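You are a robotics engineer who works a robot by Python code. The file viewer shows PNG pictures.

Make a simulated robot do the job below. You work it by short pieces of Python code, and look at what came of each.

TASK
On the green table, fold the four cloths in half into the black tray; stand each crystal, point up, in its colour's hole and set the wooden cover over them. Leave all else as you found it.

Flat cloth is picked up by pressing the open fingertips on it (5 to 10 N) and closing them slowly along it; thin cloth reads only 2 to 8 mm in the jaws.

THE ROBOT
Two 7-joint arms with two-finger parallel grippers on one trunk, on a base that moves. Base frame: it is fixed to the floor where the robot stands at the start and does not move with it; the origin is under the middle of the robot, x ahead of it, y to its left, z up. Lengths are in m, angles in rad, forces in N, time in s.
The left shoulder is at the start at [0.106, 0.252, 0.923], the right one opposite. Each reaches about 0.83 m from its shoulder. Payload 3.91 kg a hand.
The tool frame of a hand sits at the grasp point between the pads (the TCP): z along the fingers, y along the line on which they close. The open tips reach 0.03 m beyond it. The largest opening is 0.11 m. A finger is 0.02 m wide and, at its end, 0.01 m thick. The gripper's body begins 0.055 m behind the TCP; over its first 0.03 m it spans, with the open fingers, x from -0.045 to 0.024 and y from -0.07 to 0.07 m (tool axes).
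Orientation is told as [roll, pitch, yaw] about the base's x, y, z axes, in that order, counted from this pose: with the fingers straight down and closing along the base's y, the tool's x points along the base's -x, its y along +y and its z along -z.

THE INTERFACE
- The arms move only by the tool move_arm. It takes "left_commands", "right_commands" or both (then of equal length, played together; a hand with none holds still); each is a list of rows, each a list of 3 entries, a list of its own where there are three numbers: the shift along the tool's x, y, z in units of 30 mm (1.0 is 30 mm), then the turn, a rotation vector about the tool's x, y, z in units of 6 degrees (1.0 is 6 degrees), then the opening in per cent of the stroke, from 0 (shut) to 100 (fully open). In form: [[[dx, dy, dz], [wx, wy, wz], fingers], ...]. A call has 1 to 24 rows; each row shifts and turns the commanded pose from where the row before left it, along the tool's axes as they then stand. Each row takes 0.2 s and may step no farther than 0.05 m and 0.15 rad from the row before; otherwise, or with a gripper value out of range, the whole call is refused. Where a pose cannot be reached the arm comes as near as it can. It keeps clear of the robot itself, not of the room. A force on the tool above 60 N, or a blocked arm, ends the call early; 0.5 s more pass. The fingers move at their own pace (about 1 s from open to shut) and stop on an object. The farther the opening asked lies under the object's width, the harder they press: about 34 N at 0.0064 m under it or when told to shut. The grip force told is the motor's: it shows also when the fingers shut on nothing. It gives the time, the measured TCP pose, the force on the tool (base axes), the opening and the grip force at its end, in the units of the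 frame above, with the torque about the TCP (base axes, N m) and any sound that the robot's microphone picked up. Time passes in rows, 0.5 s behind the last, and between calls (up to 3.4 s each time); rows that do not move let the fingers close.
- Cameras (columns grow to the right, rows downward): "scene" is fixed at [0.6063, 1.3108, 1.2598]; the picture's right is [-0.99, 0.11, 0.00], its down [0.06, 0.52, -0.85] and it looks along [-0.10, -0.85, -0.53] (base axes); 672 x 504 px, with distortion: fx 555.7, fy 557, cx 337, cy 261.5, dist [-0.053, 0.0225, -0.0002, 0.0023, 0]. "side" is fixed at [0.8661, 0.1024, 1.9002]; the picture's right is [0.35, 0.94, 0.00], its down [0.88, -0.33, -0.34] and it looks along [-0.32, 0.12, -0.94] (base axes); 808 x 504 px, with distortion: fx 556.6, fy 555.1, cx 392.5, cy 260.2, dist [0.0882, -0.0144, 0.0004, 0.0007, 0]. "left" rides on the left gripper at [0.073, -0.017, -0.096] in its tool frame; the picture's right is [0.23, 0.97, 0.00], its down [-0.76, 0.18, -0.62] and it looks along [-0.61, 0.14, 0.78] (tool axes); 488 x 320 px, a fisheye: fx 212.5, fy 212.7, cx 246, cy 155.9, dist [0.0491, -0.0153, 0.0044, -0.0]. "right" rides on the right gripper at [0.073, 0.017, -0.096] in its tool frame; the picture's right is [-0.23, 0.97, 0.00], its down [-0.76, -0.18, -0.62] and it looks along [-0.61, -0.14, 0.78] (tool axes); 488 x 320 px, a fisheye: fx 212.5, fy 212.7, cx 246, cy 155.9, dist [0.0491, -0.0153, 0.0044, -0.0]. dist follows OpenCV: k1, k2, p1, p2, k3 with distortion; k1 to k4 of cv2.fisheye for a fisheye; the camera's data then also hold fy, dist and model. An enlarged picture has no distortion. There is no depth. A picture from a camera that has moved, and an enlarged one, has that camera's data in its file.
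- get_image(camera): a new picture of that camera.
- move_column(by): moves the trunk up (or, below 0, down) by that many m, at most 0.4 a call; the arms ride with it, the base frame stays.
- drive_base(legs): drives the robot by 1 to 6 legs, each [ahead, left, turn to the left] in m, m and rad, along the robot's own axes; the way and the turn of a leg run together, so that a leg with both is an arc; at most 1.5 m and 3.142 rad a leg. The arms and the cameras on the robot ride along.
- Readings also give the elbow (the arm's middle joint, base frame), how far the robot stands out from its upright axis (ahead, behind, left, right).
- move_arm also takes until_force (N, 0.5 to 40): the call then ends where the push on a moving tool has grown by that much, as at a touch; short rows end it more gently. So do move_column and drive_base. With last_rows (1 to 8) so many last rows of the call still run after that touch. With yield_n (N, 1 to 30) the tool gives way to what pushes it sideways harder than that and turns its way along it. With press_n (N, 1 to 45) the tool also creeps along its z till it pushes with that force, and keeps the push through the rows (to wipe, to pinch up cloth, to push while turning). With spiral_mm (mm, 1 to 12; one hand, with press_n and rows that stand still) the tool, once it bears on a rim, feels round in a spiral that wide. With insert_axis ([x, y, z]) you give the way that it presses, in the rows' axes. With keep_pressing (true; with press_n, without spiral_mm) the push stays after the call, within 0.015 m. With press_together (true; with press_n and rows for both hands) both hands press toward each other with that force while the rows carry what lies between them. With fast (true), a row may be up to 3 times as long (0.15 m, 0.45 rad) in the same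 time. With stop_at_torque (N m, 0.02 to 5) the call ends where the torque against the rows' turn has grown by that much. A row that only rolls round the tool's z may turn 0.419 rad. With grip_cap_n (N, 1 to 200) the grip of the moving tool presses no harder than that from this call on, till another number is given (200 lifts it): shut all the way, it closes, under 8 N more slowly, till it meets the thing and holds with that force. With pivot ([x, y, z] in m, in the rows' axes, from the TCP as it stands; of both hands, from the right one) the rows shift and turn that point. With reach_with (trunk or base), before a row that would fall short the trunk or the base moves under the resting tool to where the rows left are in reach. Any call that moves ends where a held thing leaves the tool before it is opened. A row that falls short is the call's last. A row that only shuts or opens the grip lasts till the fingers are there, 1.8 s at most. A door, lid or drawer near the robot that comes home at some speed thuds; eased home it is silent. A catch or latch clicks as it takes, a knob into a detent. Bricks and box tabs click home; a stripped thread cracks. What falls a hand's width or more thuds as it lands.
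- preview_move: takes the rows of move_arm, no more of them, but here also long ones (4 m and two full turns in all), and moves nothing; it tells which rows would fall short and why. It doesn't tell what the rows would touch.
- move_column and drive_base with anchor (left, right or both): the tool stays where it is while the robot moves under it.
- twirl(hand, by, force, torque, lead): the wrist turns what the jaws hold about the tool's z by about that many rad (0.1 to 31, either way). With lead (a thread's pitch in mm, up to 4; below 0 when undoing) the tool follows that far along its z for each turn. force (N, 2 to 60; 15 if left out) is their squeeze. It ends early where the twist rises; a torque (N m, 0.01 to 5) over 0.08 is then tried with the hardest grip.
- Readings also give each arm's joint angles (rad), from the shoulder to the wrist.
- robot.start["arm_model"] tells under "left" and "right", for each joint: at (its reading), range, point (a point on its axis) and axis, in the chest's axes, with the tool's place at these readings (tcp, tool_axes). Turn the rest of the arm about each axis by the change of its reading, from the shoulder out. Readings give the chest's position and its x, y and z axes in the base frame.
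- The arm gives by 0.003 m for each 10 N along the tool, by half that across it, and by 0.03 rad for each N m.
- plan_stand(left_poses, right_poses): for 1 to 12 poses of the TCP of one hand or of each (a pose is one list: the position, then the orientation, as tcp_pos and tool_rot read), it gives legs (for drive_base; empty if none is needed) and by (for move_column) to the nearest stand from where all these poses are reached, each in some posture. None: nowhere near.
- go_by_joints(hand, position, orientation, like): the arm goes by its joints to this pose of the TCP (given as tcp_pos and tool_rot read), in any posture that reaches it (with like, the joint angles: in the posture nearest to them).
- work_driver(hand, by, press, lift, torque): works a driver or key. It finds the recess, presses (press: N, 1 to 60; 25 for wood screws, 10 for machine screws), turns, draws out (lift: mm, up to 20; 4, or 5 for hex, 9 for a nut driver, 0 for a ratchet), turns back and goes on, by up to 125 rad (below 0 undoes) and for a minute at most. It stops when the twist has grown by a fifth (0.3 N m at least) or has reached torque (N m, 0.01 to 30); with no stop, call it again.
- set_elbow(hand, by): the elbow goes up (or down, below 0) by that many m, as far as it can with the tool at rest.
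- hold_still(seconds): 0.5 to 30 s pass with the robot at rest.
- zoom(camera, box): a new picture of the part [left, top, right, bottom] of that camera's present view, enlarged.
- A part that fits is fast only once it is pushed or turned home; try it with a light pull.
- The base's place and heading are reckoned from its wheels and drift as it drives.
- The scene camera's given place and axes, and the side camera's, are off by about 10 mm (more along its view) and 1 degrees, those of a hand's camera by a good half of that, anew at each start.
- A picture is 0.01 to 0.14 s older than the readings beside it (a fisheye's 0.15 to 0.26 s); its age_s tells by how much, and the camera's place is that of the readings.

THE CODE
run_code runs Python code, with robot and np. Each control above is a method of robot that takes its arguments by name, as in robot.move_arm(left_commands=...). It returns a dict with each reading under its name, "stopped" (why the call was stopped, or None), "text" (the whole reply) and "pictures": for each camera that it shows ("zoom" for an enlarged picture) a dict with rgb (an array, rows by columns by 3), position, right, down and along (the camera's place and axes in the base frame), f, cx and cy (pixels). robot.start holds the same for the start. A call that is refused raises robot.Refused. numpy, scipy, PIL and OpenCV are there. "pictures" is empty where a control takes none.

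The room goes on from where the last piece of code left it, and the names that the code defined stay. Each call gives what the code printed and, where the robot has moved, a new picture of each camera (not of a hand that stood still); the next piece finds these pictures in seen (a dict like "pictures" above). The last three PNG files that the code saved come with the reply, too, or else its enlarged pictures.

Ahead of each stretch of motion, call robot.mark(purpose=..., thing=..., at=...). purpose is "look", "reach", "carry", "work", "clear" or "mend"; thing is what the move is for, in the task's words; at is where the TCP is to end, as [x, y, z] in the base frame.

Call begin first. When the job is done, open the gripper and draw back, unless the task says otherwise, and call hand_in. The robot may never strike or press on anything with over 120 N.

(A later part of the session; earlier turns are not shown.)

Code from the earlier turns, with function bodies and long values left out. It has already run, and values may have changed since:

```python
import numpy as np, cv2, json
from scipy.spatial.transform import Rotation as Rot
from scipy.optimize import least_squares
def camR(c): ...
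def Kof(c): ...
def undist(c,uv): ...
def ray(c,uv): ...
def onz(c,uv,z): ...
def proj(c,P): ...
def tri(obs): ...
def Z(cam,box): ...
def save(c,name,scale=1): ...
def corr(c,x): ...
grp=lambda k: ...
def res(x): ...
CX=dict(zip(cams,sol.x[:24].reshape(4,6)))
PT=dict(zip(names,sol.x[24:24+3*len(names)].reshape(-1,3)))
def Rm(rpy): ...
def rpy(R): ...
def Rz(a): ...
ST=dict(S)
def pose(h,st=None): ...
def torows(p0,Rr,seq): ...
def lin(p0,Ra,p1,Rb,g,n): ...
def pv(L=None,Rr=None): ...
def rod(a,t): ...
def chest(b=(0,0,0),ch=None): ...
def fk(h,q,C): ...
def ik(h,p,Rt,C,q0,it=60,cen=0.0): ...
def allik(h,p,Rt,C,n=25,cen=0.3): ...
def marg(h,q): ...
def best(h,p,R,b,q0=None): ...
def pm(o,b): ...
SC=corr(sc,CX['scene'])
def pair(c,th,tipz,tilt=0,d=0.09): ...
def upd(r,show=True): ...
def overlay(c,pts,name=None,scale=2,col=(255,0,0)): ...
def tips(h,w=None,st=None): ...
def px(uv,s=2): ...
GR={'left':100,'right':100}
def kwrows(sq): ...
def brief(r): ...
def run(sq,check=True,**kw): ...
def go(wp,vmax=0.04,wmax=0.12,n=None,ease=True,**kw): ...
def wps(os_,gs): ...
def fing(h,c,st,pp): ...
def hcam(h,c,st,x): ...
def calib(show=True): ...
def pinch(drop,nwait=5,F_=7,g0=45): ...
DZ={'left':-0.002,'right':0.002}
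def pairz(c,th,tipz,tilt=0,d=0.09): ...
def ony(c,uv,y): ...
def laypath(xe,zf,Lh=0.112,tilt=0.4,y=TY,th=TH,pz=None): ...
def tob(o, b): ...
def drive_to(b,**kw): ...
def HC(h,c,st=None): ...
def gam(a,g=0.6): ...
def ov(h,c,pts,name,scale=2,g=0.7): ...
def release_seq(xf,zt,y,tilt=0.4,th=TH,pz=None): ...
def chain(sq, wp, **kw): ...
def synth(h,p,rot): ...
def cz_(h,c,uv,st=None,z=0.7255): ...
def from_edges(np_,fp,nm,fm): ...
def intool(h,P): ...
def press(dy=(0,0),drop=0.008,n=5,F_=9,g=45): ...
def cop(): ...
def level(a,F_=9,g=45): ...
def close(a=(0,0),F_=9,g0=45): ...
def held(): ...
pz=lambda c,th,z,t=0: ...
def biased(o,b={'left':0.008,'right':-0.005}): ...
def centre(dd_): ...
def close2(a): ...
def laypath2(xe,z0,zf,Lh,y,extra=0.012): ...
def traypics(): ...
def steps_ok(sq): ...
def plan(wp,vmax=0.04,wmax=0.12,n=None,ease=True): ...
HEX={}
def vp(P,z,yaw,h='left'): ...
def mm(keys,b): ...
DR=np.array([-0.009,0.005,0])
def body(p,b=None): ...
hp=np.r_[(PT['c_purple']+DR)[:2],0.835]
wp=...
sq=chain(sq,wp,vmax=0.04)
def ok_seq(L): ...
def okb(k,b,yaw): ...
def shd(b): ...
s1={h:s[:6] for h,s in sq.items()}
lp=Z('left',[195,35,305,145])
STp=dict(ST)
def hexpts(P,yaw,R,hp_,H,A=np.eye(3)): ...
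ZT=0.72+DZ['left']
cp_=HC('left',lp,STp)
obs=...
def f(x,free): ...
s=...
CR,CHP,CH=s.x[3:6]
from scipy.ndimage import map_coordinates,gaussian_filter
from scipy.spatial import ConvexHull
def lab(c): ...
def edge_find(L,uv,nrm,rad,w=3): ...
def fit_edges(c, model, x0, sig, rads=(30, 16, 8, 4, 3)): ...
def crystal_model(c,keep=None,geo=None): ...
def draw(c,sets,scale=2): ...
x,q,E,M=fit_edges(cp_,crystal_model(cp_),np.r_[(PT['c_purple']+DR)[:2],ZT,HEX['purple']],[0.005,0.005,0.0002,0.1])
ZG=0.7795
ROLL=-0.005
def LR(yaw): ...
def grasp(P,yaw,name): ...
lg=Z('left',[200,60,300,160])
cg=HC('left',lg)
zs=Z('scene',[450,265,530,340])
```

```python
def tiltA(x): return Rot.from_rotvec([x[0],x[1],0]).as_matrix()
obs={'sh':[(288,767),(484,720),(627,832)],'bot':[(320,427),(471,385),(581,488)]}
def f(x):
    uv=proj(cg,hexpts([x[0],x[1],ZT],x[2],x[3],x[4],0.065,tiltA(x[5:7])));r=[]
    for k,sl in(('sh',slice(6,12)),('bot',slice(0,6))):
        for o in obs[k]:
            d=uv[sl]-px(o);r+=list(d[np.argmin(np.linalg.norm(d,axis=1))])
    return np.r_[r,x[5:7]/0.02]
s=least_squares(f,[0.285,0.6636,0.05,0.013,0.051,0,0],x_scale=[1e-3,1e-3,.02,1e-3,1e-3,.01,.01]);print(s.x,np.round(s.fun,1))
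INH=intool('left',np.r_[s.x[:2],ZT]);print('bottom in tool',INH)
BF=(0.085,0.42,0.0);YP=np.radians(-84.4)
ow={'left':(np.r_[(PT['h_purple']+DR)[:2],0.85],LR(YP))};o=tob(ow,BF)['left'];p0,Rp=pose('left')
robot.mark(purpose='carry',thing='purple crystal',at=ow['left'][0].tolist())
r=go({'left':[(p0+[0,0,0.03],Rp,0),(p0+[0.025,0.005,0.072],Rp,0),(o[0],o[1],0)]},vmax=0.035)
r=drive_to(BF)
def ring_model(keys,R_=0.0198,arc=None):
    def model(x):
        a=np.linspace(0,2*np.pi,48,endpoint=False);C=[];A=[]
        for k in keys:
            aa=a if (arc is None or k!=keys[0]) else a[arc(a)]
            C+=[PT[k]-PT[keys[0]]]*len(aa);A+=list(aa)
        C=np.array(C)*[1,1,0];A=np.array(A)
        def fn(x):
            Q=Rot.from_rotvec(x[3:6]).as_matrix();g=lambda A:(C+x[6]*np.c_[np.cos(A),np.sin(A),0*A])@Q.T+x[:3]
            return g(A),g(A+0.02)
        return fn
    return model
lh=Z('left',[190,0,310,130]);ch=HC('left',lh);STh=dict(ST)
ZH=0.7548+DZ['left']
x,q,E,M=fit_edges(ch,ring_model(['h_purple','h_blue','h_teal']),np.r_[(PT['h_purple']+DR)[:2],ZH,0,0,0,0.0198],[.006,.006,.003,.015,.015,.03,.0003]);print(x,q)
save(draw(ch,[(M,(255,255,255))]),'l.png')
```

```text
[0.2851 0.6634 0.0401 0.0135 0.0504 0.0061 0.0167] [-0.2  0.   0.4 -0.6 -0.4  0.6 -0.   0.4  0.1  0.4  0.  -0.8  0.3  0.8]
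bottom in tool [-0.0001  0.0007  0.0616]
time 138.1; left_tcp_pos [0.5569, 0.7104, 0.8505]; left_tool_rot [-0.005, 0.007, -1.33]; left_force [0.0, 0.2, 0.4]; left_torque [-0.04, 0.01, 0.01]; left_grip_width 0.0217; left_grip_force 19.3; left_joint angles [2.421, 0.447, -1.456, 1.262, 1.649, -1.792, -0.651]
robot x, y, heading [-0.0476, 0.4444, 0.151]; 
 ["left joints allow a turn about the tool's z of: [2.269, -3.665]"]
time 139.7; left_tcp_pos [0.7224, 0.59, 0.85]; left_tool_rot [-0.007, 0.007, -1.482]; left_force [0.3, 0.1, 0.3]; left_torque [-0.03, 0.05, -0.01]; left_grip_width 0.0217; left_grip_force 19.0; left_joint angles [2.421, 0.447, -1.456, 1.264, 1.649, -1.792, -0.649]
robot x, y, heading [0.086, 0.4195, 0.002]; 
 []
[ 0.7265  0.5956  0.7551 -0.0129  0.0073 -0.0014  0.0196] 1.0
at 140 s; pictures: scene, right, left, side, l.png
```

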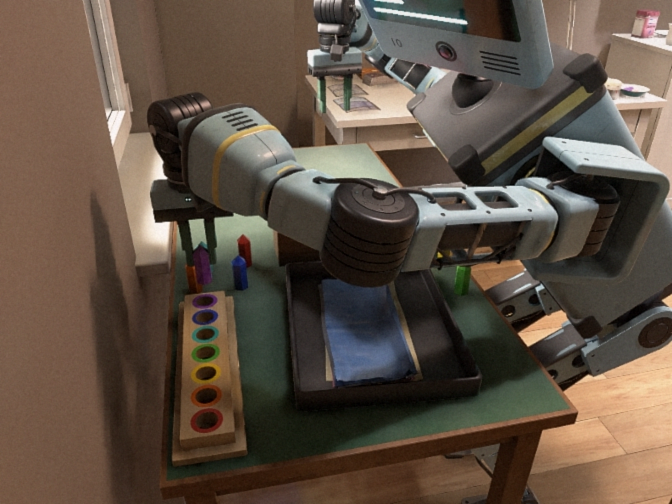

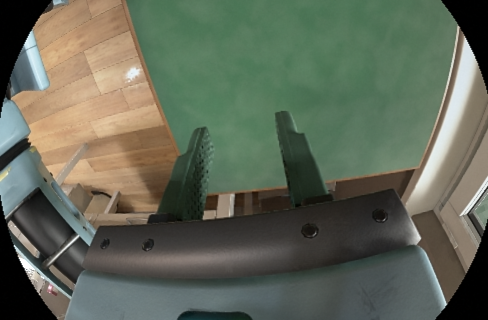

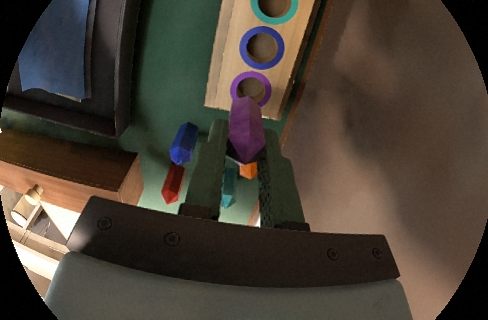

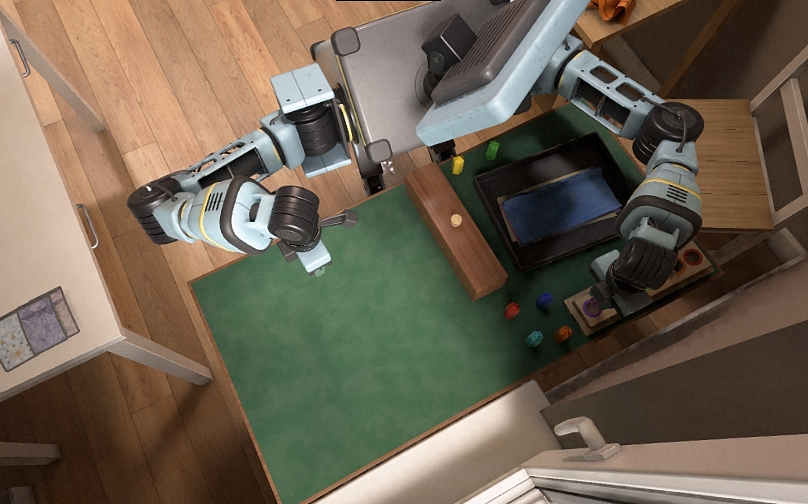

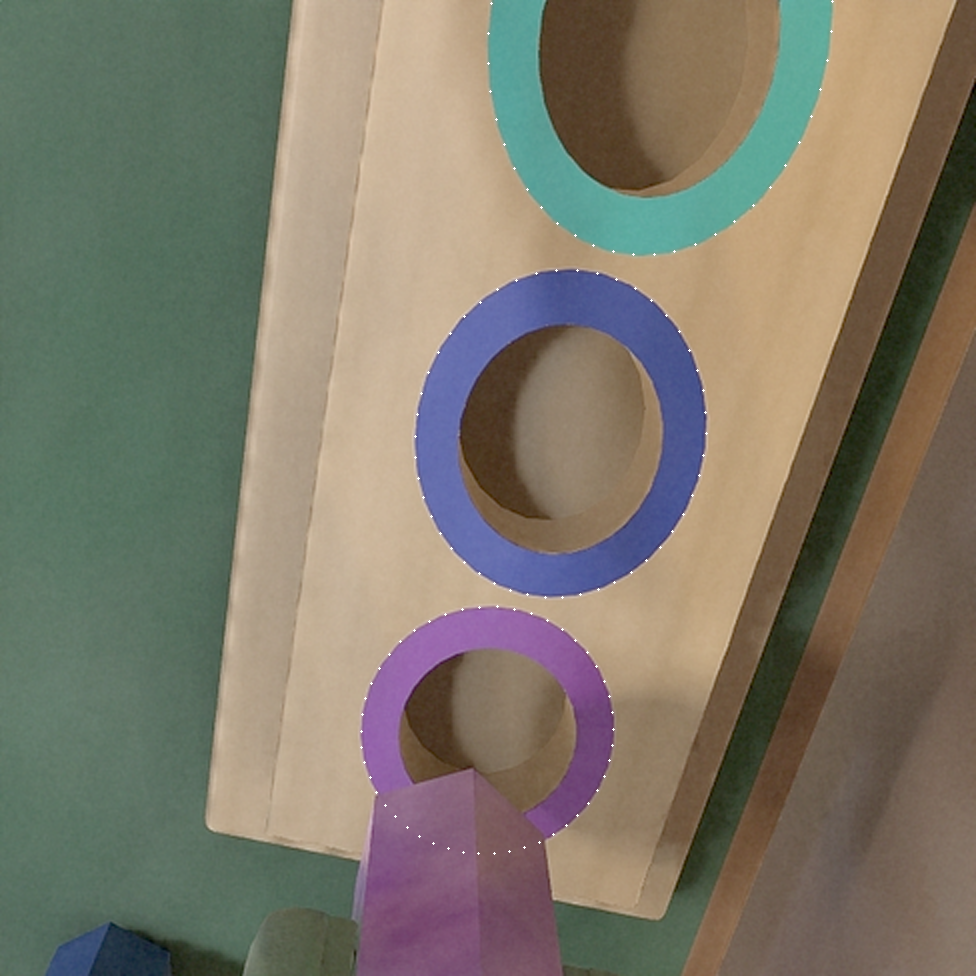

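```python
INH=np.array([0.0008,0.0004,0.060])
def hover(H,gap=0.004,via=None):
    R=LR(YP);t=np.array(H)+[0,0,gap]-R@INH
    return go({'left':(via or [])+[(t,R,0)]},vmax=0.015)
def ring(k,H0,show=True):
    order=['purple','blue','teal','green','yellow','orange','red'];i=order.index(k)
    c_=Z('left',[195,15,305,125]);c_=HC('left',c_)
    ks=['h_'+k]+['h_'+o for o in order[i+1:i+3] if o not in PLACED]
    x,q,E,M=fit_edges(c_,ring_model(ks,arc=lambda a:np.sin(a-0.1)>-0.3),np.r_[H0,-0.013,0.007,0,0.0196],[.003,.003,.002,.004,.004,.01,.00003],rads=(16,8,4,3))
    p,R=pose('left');b=p+R@INH;print('hole',x[:3],'fit',q,'bottom',b,'diff mm',np.round((x[:3]-b)*1000,2))
    a=np.linspace(0,6.28,60);inner=proj(c_,x[:3]+0.0137*np.c_[np.cos(a),np.sin(a),0*a])
    hv=proj(c_,hexpts(b,np.arctan2(R[1,1],R[0,1]),0.0133,CHP,CH)[:6])
    if show: save(draw(c_,[(M,(255,255,255)),(inner,(255,255,0)),(hv,(255,0,0))]),'l.png')
    return x[:3],c_
PLACED=[]
H=x[:3].copy()
robot.mark(purpose='carry',thing='purple crystal',at=[H[0],H[1],0.795])
r=hover(H)
H,c_=ring('purple',H)
u=proj(SC,PT['h_purple'])[0];zs=Z('scene',[u[0]-45,u[1]-50,u[0]+45,u[1]+22]);save(gam(zs['rgb']),'s.png')
```

```text
time 140.9; left_tcp_pos [0.7269, 0.5947, 0.8194]; left_tool_rot [-0.007, -0.002, -1.475]; left_force [0.0, -0.1, 0.4]; left_torque [0.0, 0.01, 0.02]; left_grip_width 0.0217; left_grip_force 18.6; left_joint angles [2.367, 0.466, -1.461, 1.278, 1.618, -1.745, -0.651]
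robot x, y, heading [0.0865, 0.4194, 0.002]; 
 ["left joints allow a turn about the tool's z of: [2.269, -3.665]"]
hole [0.7253 0.5973 0.7565] fit 1.0 bottom [0.7268 0.5954 0.7594] diff mm [-1.55  1.91 -2.92]
at 141 s; pictures: scene, left, side, l.png, s.png
```

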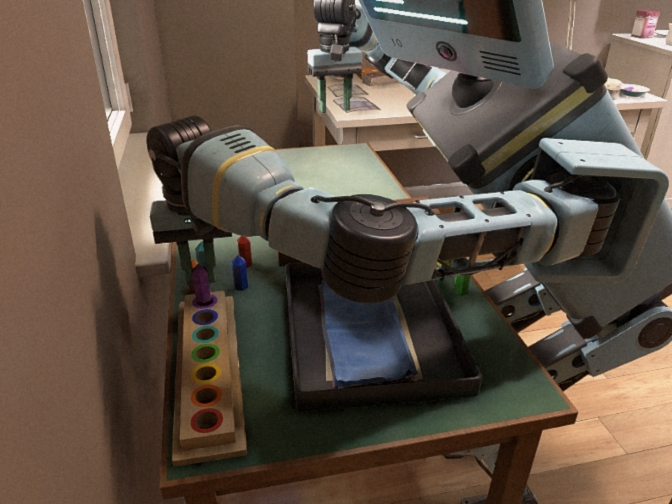

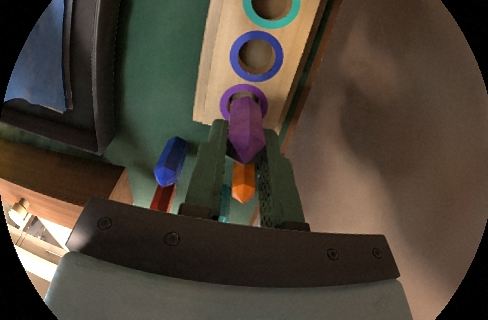

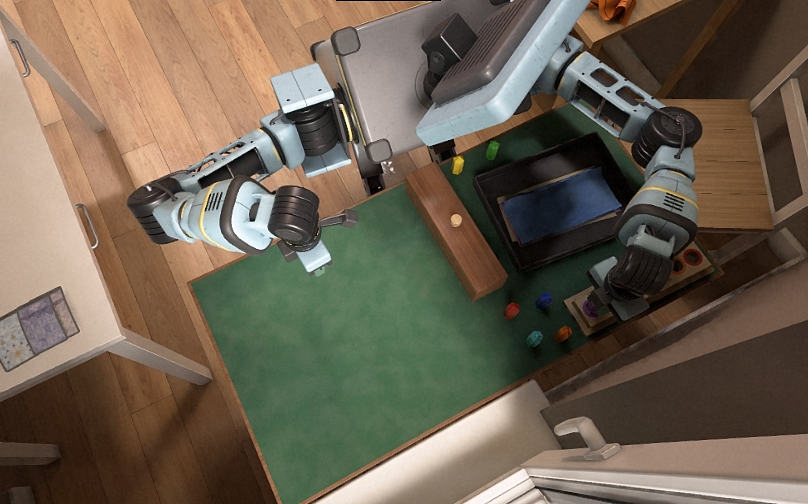

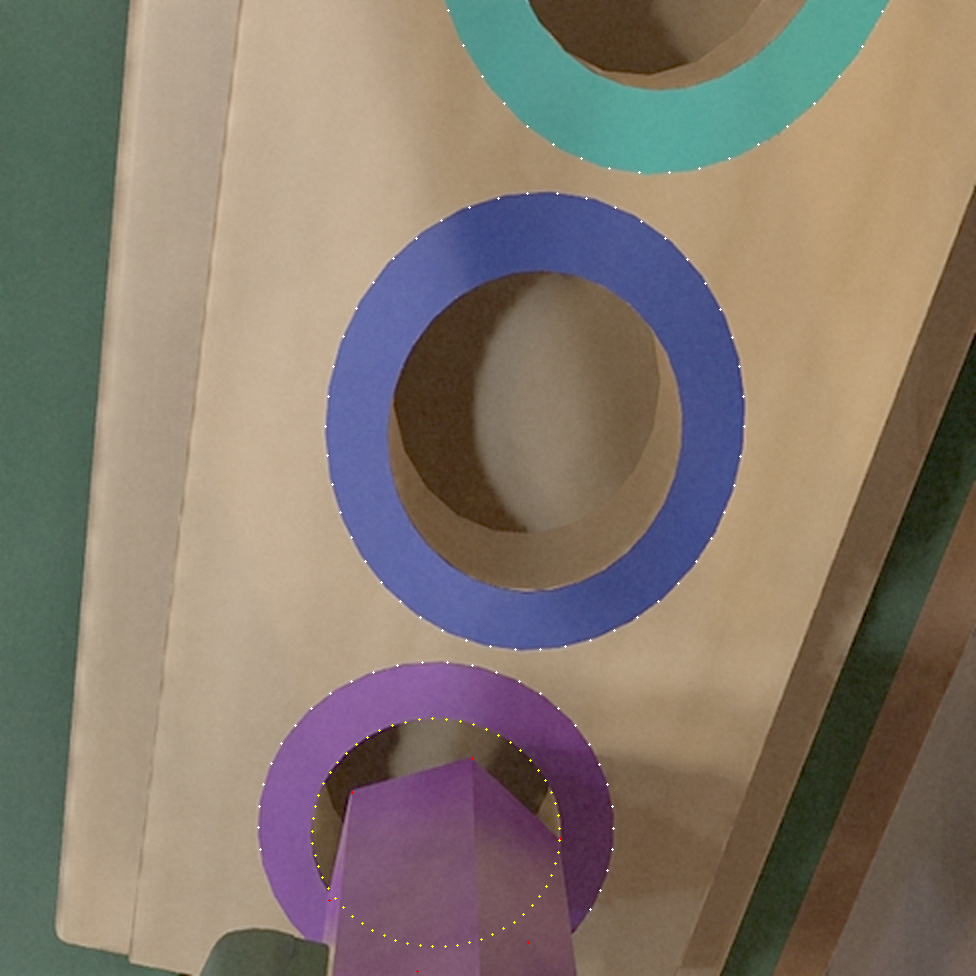

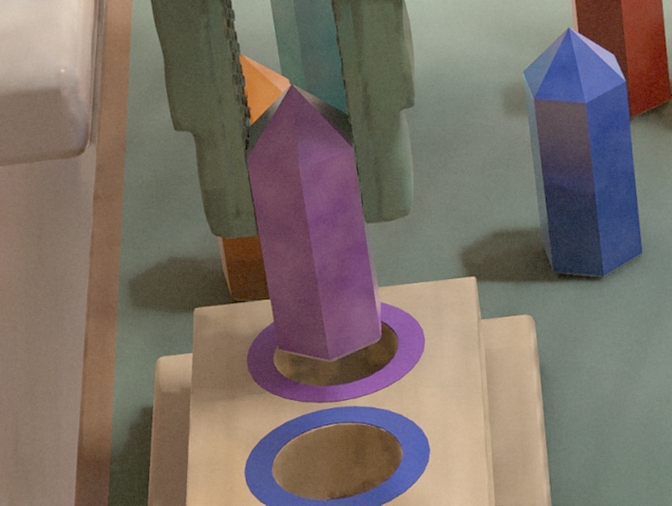

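```python
cs=corr(zs,CX['scene'])
xs,q,E,M=fit_edges(cs,ring_model(['h_purple','h_blue'],arc=lambda a:np.sin(a-0.1)>-0.4),np.r_[PT['h_purple'],0,0,0,0.0196],[.002,.002,.0002,.003,.003,.005,.0002],rads=(10,6,3));print(xs,q)
p,R=pose('left');yw=np.arctan2(R[1,1],R[0,1])
def near(uv,obs): 
    r=[]
    for o in obs: d=uv-o;r+=list(d[np.argmin(np.linalg.norm(d,axis=1))])
    return r
Qh=tiltA([-0.013,0.007])
def f(x):
    hx=hexpts(x[:3],x[3],x[4],0.05,0.065)[:6]
    return np.r_[near(proj(c_,hx@Qh.T+H),[px(u_) for u_ in((352,792),(472,758),(562,839))]),near(proj(cs,hx+xs[:3]),[(276,347),(329,360),(381,339)])]
s=least_squares(f,[0.0015,0,0.006,yw,0.013],x_scale=[1e-3]*3+[.02,1e-3]);print(s.x,np.round(s.fun,1))
print('bottom in tool',intool('left',Qh@s.x[:3]+H))
```

```text
[ 0.7315  0.5878  0.7548 -0.0001  0.0006  0.0026  0.0196] 1.0
[ 0.0009 -0.0005  0.0062  0.0821  0.0131] [-0.7 -0.6  0.  -0.2 -1.   0.3 -0.2  1.5 -1.1  0.  -0.5 -1.5]
bottom in tool [ 0.0023 -0.0001  0.0568]
at 141 s; pictures: none, as the robot has not moved
```

```python
INH=np.array([0.0023,0.0,0.0568])
def rel(ds,g=0,h='left',**kw):
    R=pose(h)[1];gs=g if isinstance(g,(list,tuple)) else [g]*len(ds)
    rows=[[list(map(float,R.T@np.array(d)/0.03)),[0,0,0],float(x)] for d,x in zip(ds,gs)]
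    r=upd(robot.move_arm(**{h+'_commands':rows},**kw),False);brief(r);GR[h]=gs[-1];return r
def insert(dxy,gap,name):
    z0=pose('left')[0][2]
    r=rel([[dxy[0],dxy[1],-0.0015],[0,0,-0.0015],[0,0,-0.002],[0,0,-0.002]]+[[0,0,-0.004]]*int(np.ceil((gap+0.018)/0.004)),until_force=4)
    d=z0-pose('left')[0][2]-gap;print('depth in hole mm',round(d*1000,1));return d
d=insert([-0.0011,0.0005],0.0062,'purple')
def sc_hole(k):
    u=proj(SC,PT['h_'+k])[0];zs=Z('scene',[u[0]-50,u[1]-55,u[0]+50,u[1]+22]);save(gam(zs['rgb']),'s.png');return zs
zs=sc_hole('purple');save(gam(Z('left',[195,50,305,160])['rgb']),'l.png',1.5)
```

```text
stopped stopped in row 11 (left hand): the force on the tool changed by as much as was asked; the commanded pose now lies on the row's line, as far along as the tool got; time 143.5; left_tcp_pos [0.7252, 0.5953, 0.7941]; left_tool_rot [-0.007, -0.002, -1.475]; left_force [-0.3, 0.5, 1.2]; left_torque [-0.07, -0.01, 0.01]; left_grip_width 0.0217; left_grip_force 18.8; left_joint angles [2.321, 0.478, -1.466, 1.307, 1.59, -1.71, -0.642]
robot x, y, heading [0.0865, 0.4194, 0.002]; 
 ["left joints allow a turn about the tool's z of: [2.269, -3.665]", "stopped in row 11 (left hand): the force on the tool changed by as much as was asked; the commanded pose now lies on the row's line, as far along as the tool got"]
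depth in hole mm 19.1
at 144 s; pictures: scene, left, side, s.png, l.png
```

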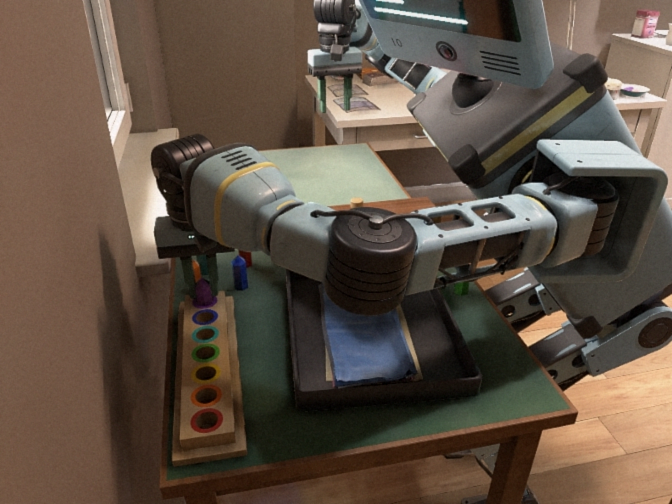

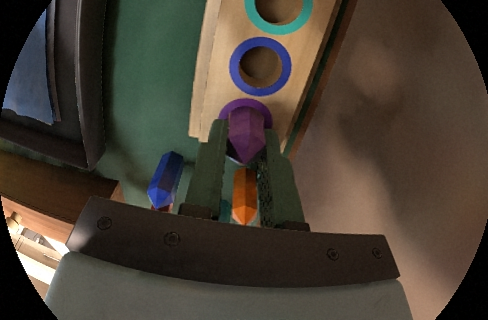

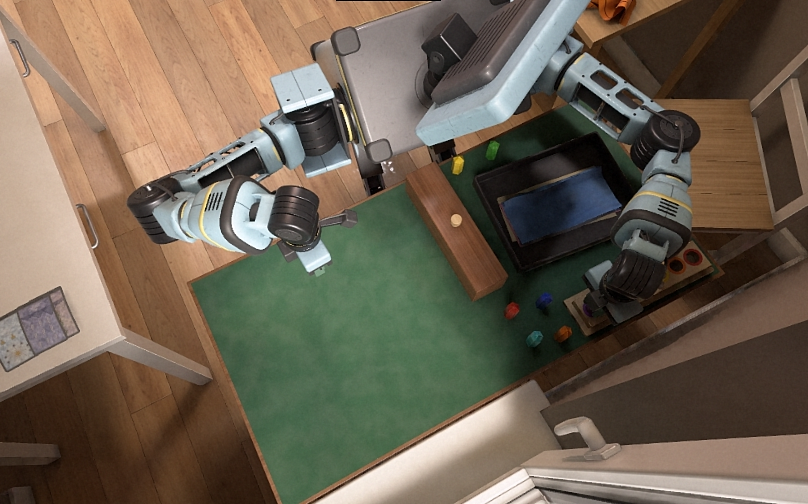

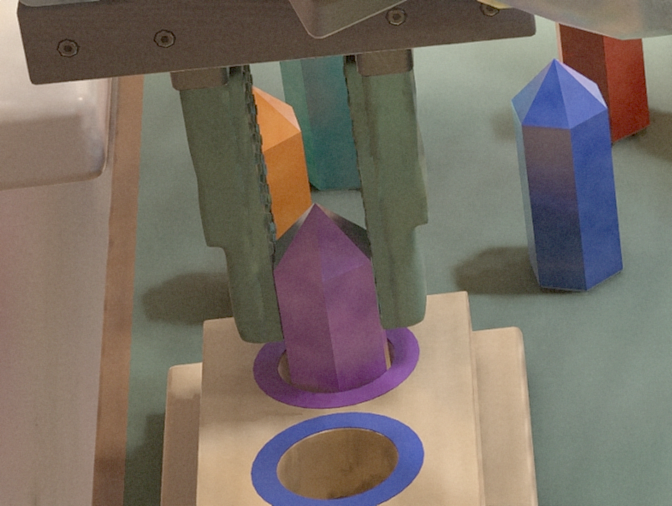

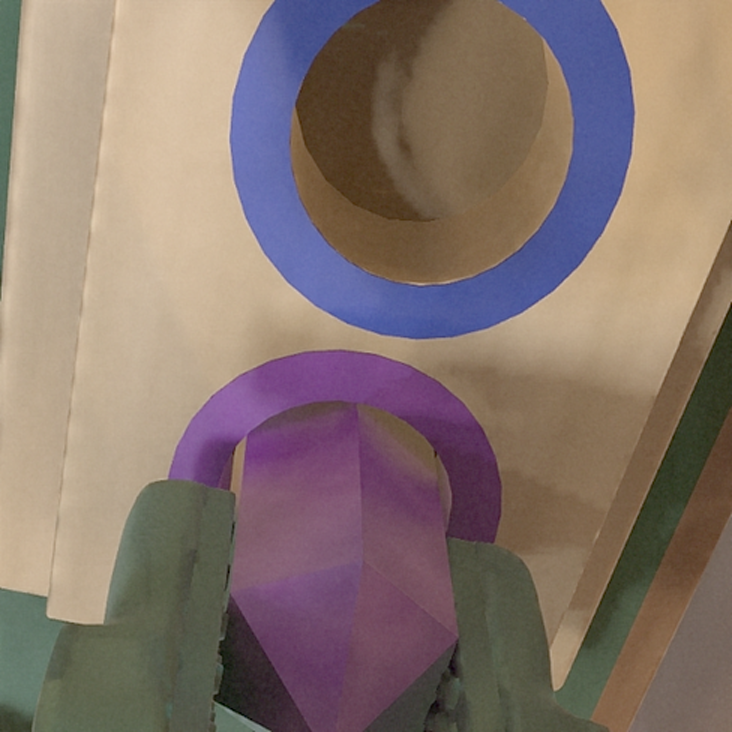

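```python
PLACED.append('purple');DR=np.array([-0.005,0.007,0]);ZT=0.722;CR,CHP,CH=0.01305,0.0497,0.0632
YAW={'blue':HEX['blue'],'teal':HEX['teal']-np.pi/3,'orange':HEX['orange'],'red':HEX['red'],'green':HEX['green']-np.pi/3,'yellow':HEX['yellow']}
def letgo(name):
    p,R=pose('left');robot.mark(purpose='clear',thing=name+' crystal',at=(p+[0,0,0.05]).tolist())
    sq={'left':[(p,R,32),(p+[0,0,0.006],R,34),(p+[0,0,0.022],R,36),(p+[0,0,0.046],R,38)]};return sq
def over(k,prev=None,zt=0.865):
    t=np.r_[(PT['c_'+k]+DR)[:2],0.835];R=LR(YAW[k]-np.pi/2)
    sq=letgo(prev);p,Rp=sq['left'][-1][:2];d=t-p;d[2]=0;n=np.linalg.norm(d);u=d/n
    run(sq)
    robot.mark(purpose='reach',thing=k+' crystal',at=t.tolist())
    w=[(np.r_[(p+u*min(0.03,n*.3))[:2],zt],Rp,38)]
    if n>0.12: w.append((np.r_[(t-u*0.04)[:2],zt],R,38))
    return go({'left':w+[(t,R,38)]},vmax=0.04)
def see(k):
    c_=HC('left',Z('left',[195,35,305,145]))
    geo=lambda x:hexpts(x[:3],x[3],CR,CHP,CH,tiltA(x[4:6]))
    x,q,E,M=fit_edges(c_,crystal_model(c_,geo=geo),np.r_[(PT['c_'+k]+DR)[:2],ZT,YAW[k],-0.008,0.012],[0.004,0.004,0.0003,0.08,0.006,0.006])
    top=geo(x)[6:12].mean(0);print(k,x,'fit',q,'vs expected',np.round((x[:2]-(PT['c_'+k]+DR)[:2])*1000,1),'yaw deg',np.degrees([x[3],YAW[k]]))
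    save(draw(c_,[(M,(255,255,255))],1.3),'l.png');return x,q
r=over('blue','purple');xk,q=see('blue');zs=sc_hole('purple')
```

```text
time 145.0; left_tcp_pos [0.7245, 0.5953, 0.8399]; left_tool_rot [-0.007, -0.002, -1.473]; left_force [-0.1, -0.1, 0.7]; left_torque [0.0, -0.02, 0.01]; left_grip_width 0.0418; left_grip_force 0.0; left_joint angles [2.384, 0.461, -1.424, 1.269, 1.62, -1.791, -0.651]
robot x, y, heading [0.0865, 0.4194, 0.002]; 
 ["left joints allow a turn about the tool's z of: [2.269, -3.665]"]
time 146.5; left_tcp_pos [0.6754, 0.5121, 0.8354]; left_tool_rot [0.002, 0.003, -1.318]; left_force [0.2, 0.1, 0.9]; left_torque [-0.02, 0.04, 0.01]; left_grip_width 0.0418; left_grip_force 0.1; left_joint angles [2.382, 0.365, -1.431, 1.44, 1.653, -1.766, -0.227]
robot x, y, heading [0.0865, 0.4194, 0.002]; 
 ["left joints allow a turn about the tool's z of: [2.618, -3.142]"]
blue [0.675  0.5113 0.7221 0.2601 0.001  0.0115] fit 0.975 vs expected [-0.6 -0.8] yaw deg [14.9031 14.4263]
at 146 s; pictures: scene, left, side, l.png, s.png
```

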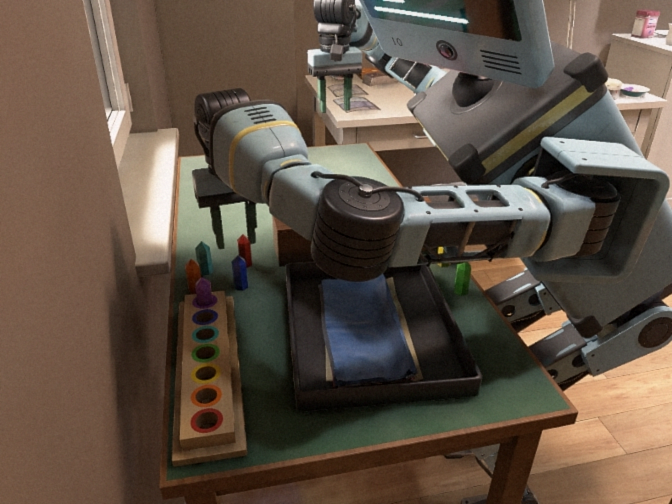

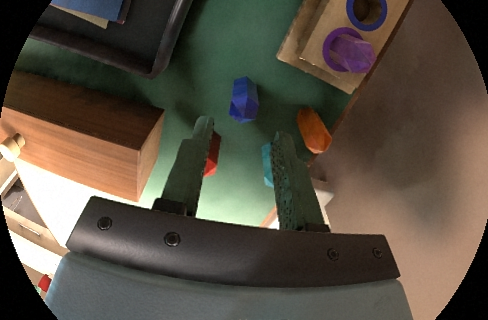

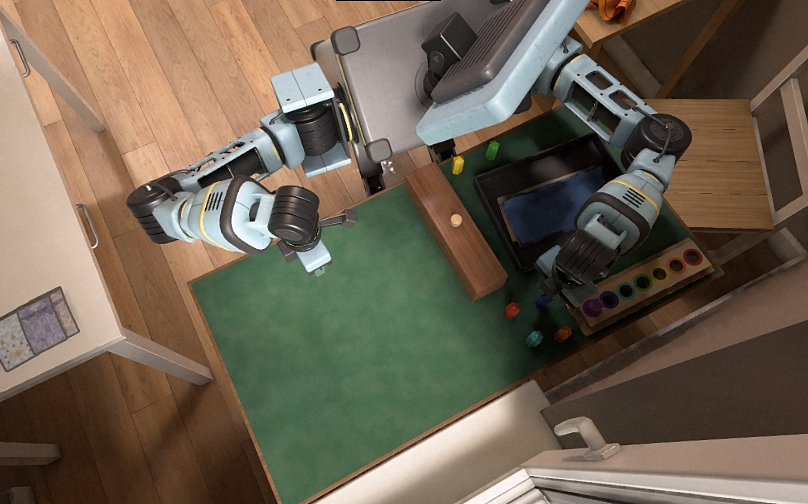

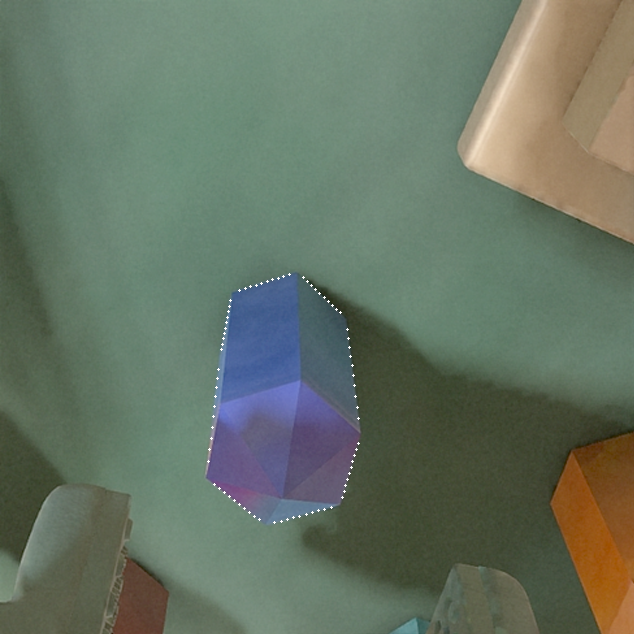

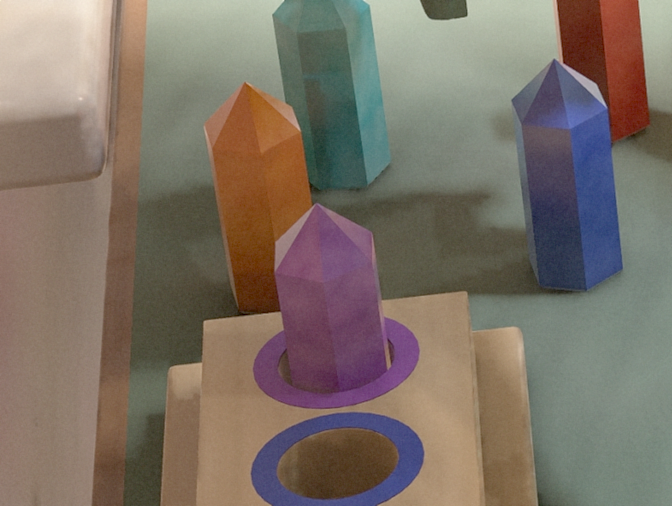

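```python
def inhand():
    global INH
    c_=HC('left',Z('left',[200,60,300,160]));p,R=pose('left');zb=0.0568+(p[2]-0.7796)
    geo=lambda x:hexpts(p+R@np.array([x[0],x[1],zb]),np.arctan2(R[1,1],R[0,1])+x[2],CR,CHP,CH,tiltA(x[3:5]))
    x,q,E,M=fit_edges(c_,crystal_model(c_,keep=lambda P:P[:,2]<p[2]-zb+0.018,geo=geo),[0.001,0,0,0,0.012],[0.002,0.001,0.03,0.004,0.004],rads=(20,10,5,3))
    INH=np.array([x[0],x[1],zb]);print('in hand',INH,x[2:],q);return draw(c_,[(M,(255,255,255))],1)
HT={}
def carry(k):
    p0,Rp=pose('left');R=LR(YP);t=np.r_[(PT['h_'+k]+DR)[:2],0.7565+0.0055]-R@INH;d=t-p0;d[2]=0;u=d/np.linalg.norm(d)
    robot.mark(purpose='carry',thing=k+' crystal',at=[t[0],t[1],0.794])
    return go({'left':[(p0+[0,0,0.035],Rp,0),(np.r_[(p0+u*0.015)[:2],0.86],Rp,0),(np.r_[(p0+u*0.055)[:2],0.878],Rp,0),(np.r_[(t-u*0.025)[:2],0.875],R,0),(t+[0,0,0.025],R,0),(t+[0,0,0.008],R,0),(t,R,0)]},vmax=0.034)
def align(k):
    H,c_=ring(k,np.r_[(PT['h_'+k]+DR)[:2],0.7565],False);p,R=pose('left');b=p+R@INH;yw=np.arctan2(R[1,1],R[0,1]);off=Qh.T@(b-H)
    u=proj(SC,PT['h_'+k])[0];cs=corr(Z('scene',[u[0]-45,u[1]-48,u[0]+45,u[1]+24]),CX['scene'])
    xs,q,E,M1=fit_edges(cs,ring_model(['h_'+k],arc=lambda a:np.sin(a-0.1)>-0.4),np.r_[PT['h_'+k],0,0,0,0.0196],[.002,.002,.0001,.002,.002,.002,.0001],rads=(10,6,3))
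    geo=lambda x:hexpts(xs[:3]+x[:3],yw,CR,CHP,CH)
    xo,q2,E,M2=fit_edges(cs,crystal_model(cs,keep=lambda P:P[:,2]<xs[2]+off[2]+0.02,geo=geo),off,[.001,.0001,.002],rads=(10,6,3))
    # put the scene's line of sight and the hand's together
    o1,d1=cs['position']-xs[:3],None;d1=xo-o1;d1/=np.linalg.norm(d1);o2=Qh.T@(c_['position']-H);d2=off-o2;d2/=np.linalg.norm(d2)
    A=2*np.eye(3)-np.outer(d1,d1)-np.outer(d2,d2);m=np.linalg.solve(A,(np.eye(3)-np.outer(d1,d1))@o1+(np.eye(3)-np.outer(d2,d2))@o2)
    print('offset mm: hand',np.round(off*1000,2),'scene',np.round(xo*1000,2),(round(q,2),round(q2,2)),'both',np.round(m*1000,2))
    a=np.linspace(0,6.28,60);ia=draw(c_,[(proj(c_,H+0.0137*np.c_[np.cos(a),np.sin(a),0*a]@Qh.T),(255,255,0)),(proj(c_,hexpts(b,yw,CR,CHP,CH)[:6]),(255,255,255))],2)[470:,130:830]
    save(np.hstack([ia,draw(cs,[(M1,(255,255,255)),(M2,(255,255,255))],1)]),'l.png');return m
def pick_and_hover(k,xk):
    grasp(xk[:2]+[0.0003,0],xk[3]-np.pi/2,k);a=inhand();save(a,'g.png')
    assert 0.019<ST['left_grip_width']<0.0235
    carry(k);return align(k)
m=pick_and_hover('blue',xk)
```

```text
time 149.4; left_tcp_pos [0.6755, 0.5119, 0.7789]; left_tool_rot [-0.011, -0.002, -1.311]; left_force [0.5, 0.2, 0.9]; left_torque [-0.02, 0.06, 0.0]; left_grip_width 0.0217; left_grip_force 18.1; left_joint angles [2.285, 0.38, -1.459, 1.473, 1.585, -1.691, -0.216]
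robot x, y, heading [0.0865, 0.4194, 0.002]; 
 ["left joints allow a turn about the tool's z of: [2.793, -3.142]"]
in hand [0.0009 0.0005 0.0561] [0.0097 0.0003 0.0123] 1.0
time 151.6; left_tcp_pos [0.7221, 0.6357, 0.8182]; left_tool_rot [-0.004, 0.0, -1.47]; left_force [-0.1, 0.6, 0.2]; left_torque [-0.08, -0.03, 0.01]; left_grip_width 0.0217; left_grip_force 18.6; left_joint angles [2.395, 0.567, -1.513, 1.337, 1.649, -1.717, -0.693]
robot x, y, heading [0.0865, 0.4194, 0.002]; 
 ["left joints allow a turn about the tool's z of: [2.269, -3.665]"]
hole [0.7207 0.6392 0.7538] fit 1.0 bottom [0.7222 0.6366 0.7621] diff mm [-1.57  2.61 -8.25]
offset mm: hand [ 1.51 -2.71  8.23] scene [ 1.35 -2.72  5.02] (1.0, 0.7) both [ 2.07 -5.19  3.23]
at 152 s; pictures: scene, left, side, g.png, l.png
```

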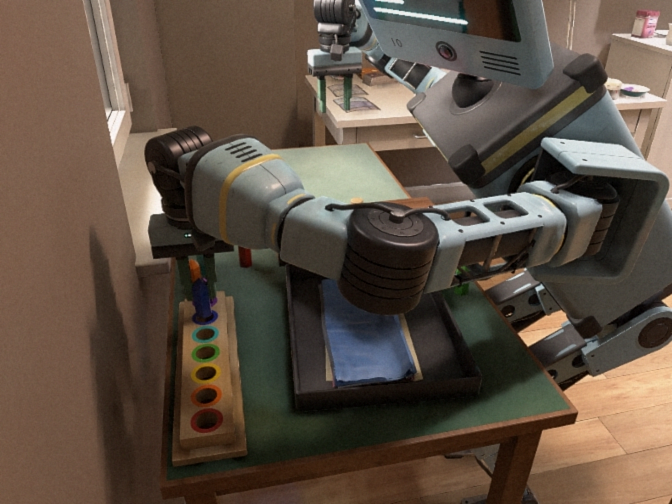

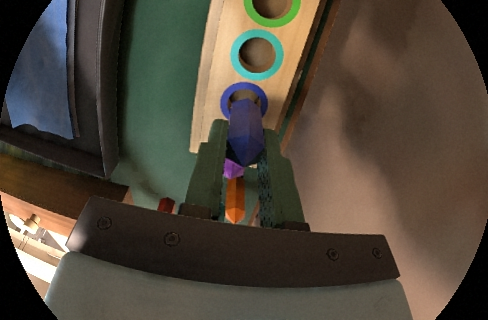

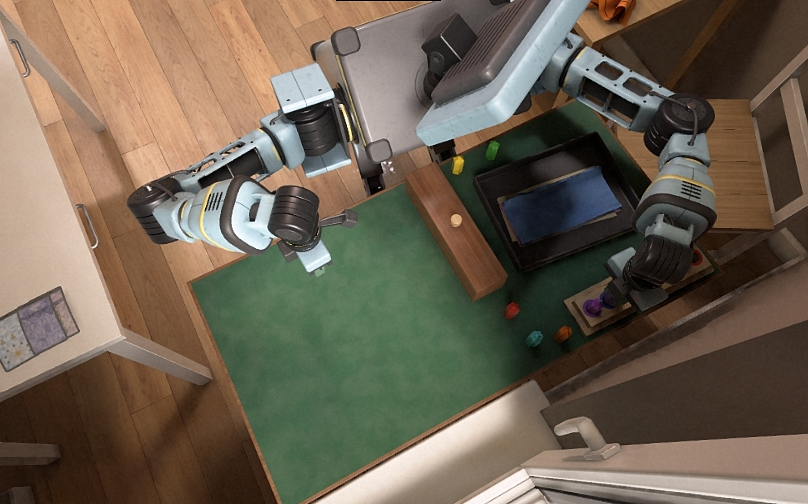

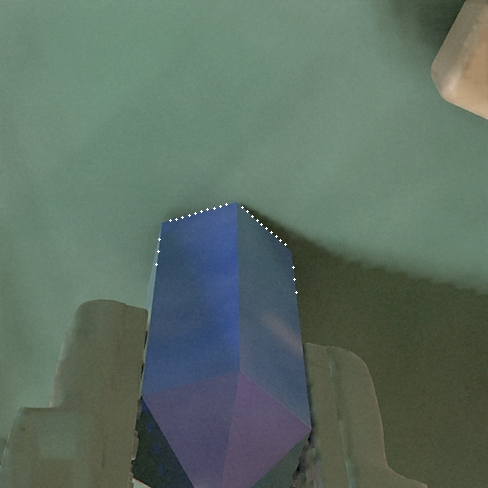

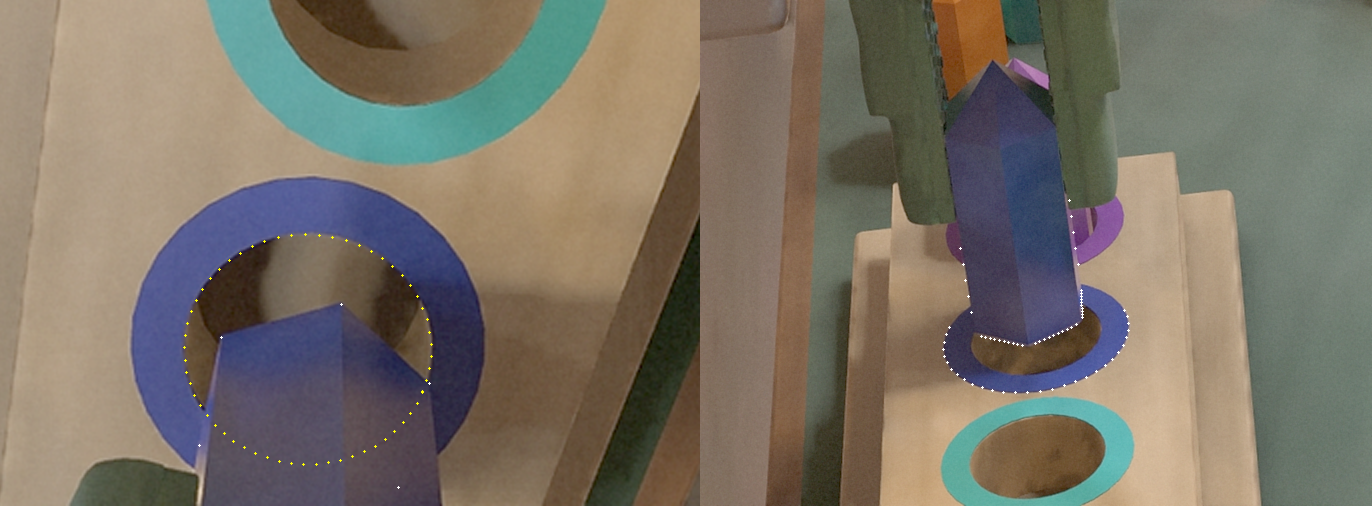

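```python
m=align('blue')
r=robot.get_image(camera='left');print(r['text'][:300],r['pictures']['left']['position'],r['pictures']['left']['age_s'],HC('left',r['pictures']['left'])['position'])
print(synth('left',ST['left_tcp_pos'],ST['left_tool_rot'])['position'])
```

```text
hole [0.7207 0.6392 0.7538] fit 1.0 bottom [0.7222 0.6366 0.7621] diff mm [-1.56  2.61 -8.26]
offset mm: hand [ 1.51 -2.71  8.23] scene [ 1.38 -2.72  5.04] (1.0, 0.65) both [ 2.09 -5.18  3.25]
taken [0.6986 0.7064 0.9138] 0.219 [0.6979 0.7128 0.9118]
[0.6977 0.7124 0.9119]
at 152 s; pictures: l.png
```

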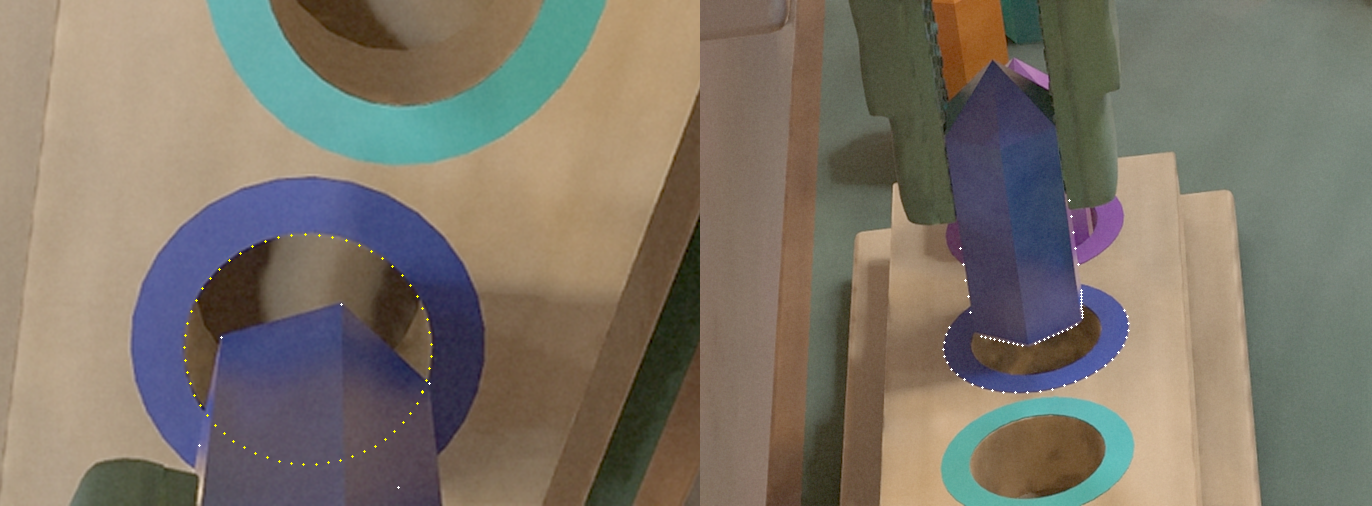

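```python
r=upd(robot.hold_still(seconds=0.5),False);brief(r)
m=align('blue')
```

```text
time 152.1; left_tcp_pos [0.7219, 0.6355, 0.8184]; left_tool_rot [-0.004, 0.0, -1.47]; left_force [-0.1, 0.5, 0.4]; left_torque [-0.07, -0.02, 0.01]; left_grip_width 0.0217; left_grip_force 18.4; left_joint angles [2.395, 0.567, -1.513, 1.337, 1.649, -1.719, -0.693]
robot x, y, heading [0.0865, 0.4194, 0.002]; 
 []
hole [0.7207 0.6388 0.7569] fit 1.0 bottom [0.722  0.6364 0.7623] diff mm [-1.37  2.38 -5.43]
offset mm: hand [ 1.33 -2.45  5.4 ] scene [ 1.03 -2.46  5.52] (1.0, 0.71) both [ 1.15 -2.36  5.61]
at 152 s; pictures: scene, side, l.png
```

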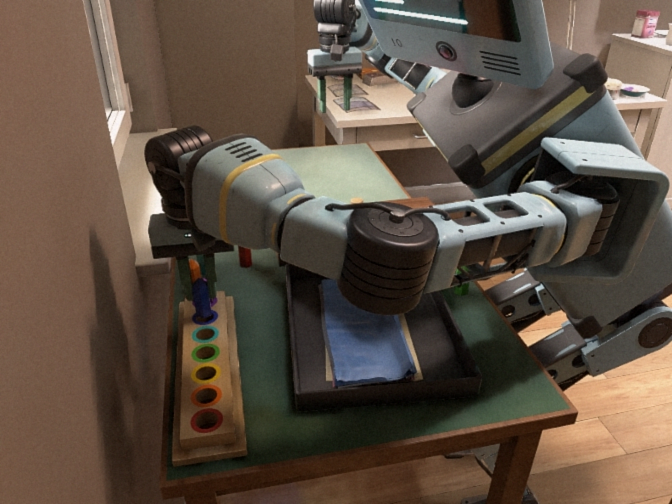

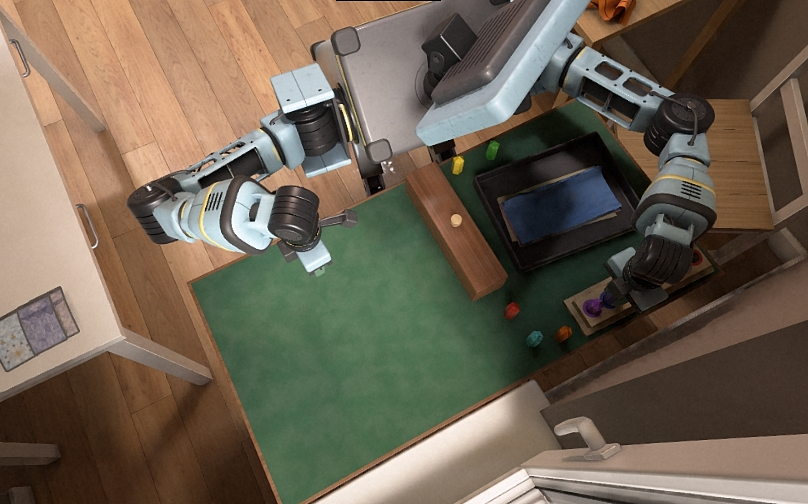

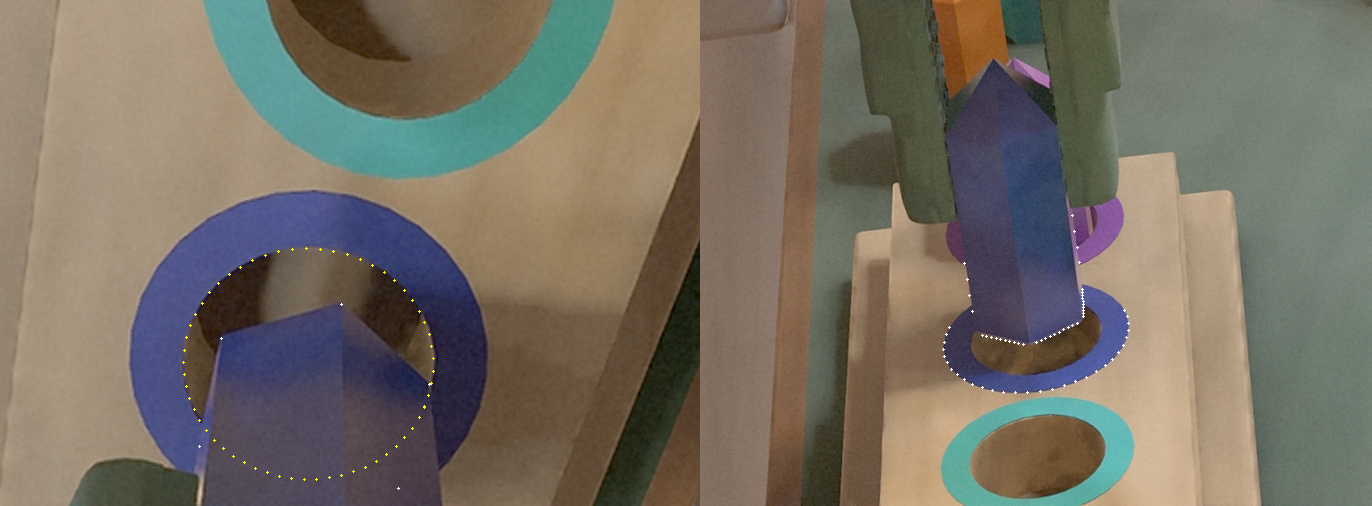

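```python
d=insert(-m[:2],m[2],'blue');zs=sc_hole('blue')
```

```text
stopped stopped in row 10 (left hand): the force on the tool changed by as much as was asked; the commanded pose now lies on the row's line, as far along as the tool got; time 154.8; left_tcp_pos [0.7214, 0.6374, 0.793]; left_tool_rot [-0.004, 0.0, -1.47]; left_force [0.5, 0.2, 1.5]; left_torque [0.0, 0.02, 0.0]; left_grip_width 0.0217; left_grip_force 18.2; left_joint angles [2.349, 0.581, -1.517, 1.36, 1.62, -1.684, -0.688]
robot x, y, heading [0.0865, 0.4194, 0.002]; 
 ["left joints allow a turn about the tool's z of: [2.269, -3.665]", "stopped in row 10 (left hand): the force on the tool changed by as much as was asked; the commanded pose now lies on the row's line, as far along as the tool got"]
depth in hole mm 19.8
at 155 s; pictures: scene, left, side, s.png
```

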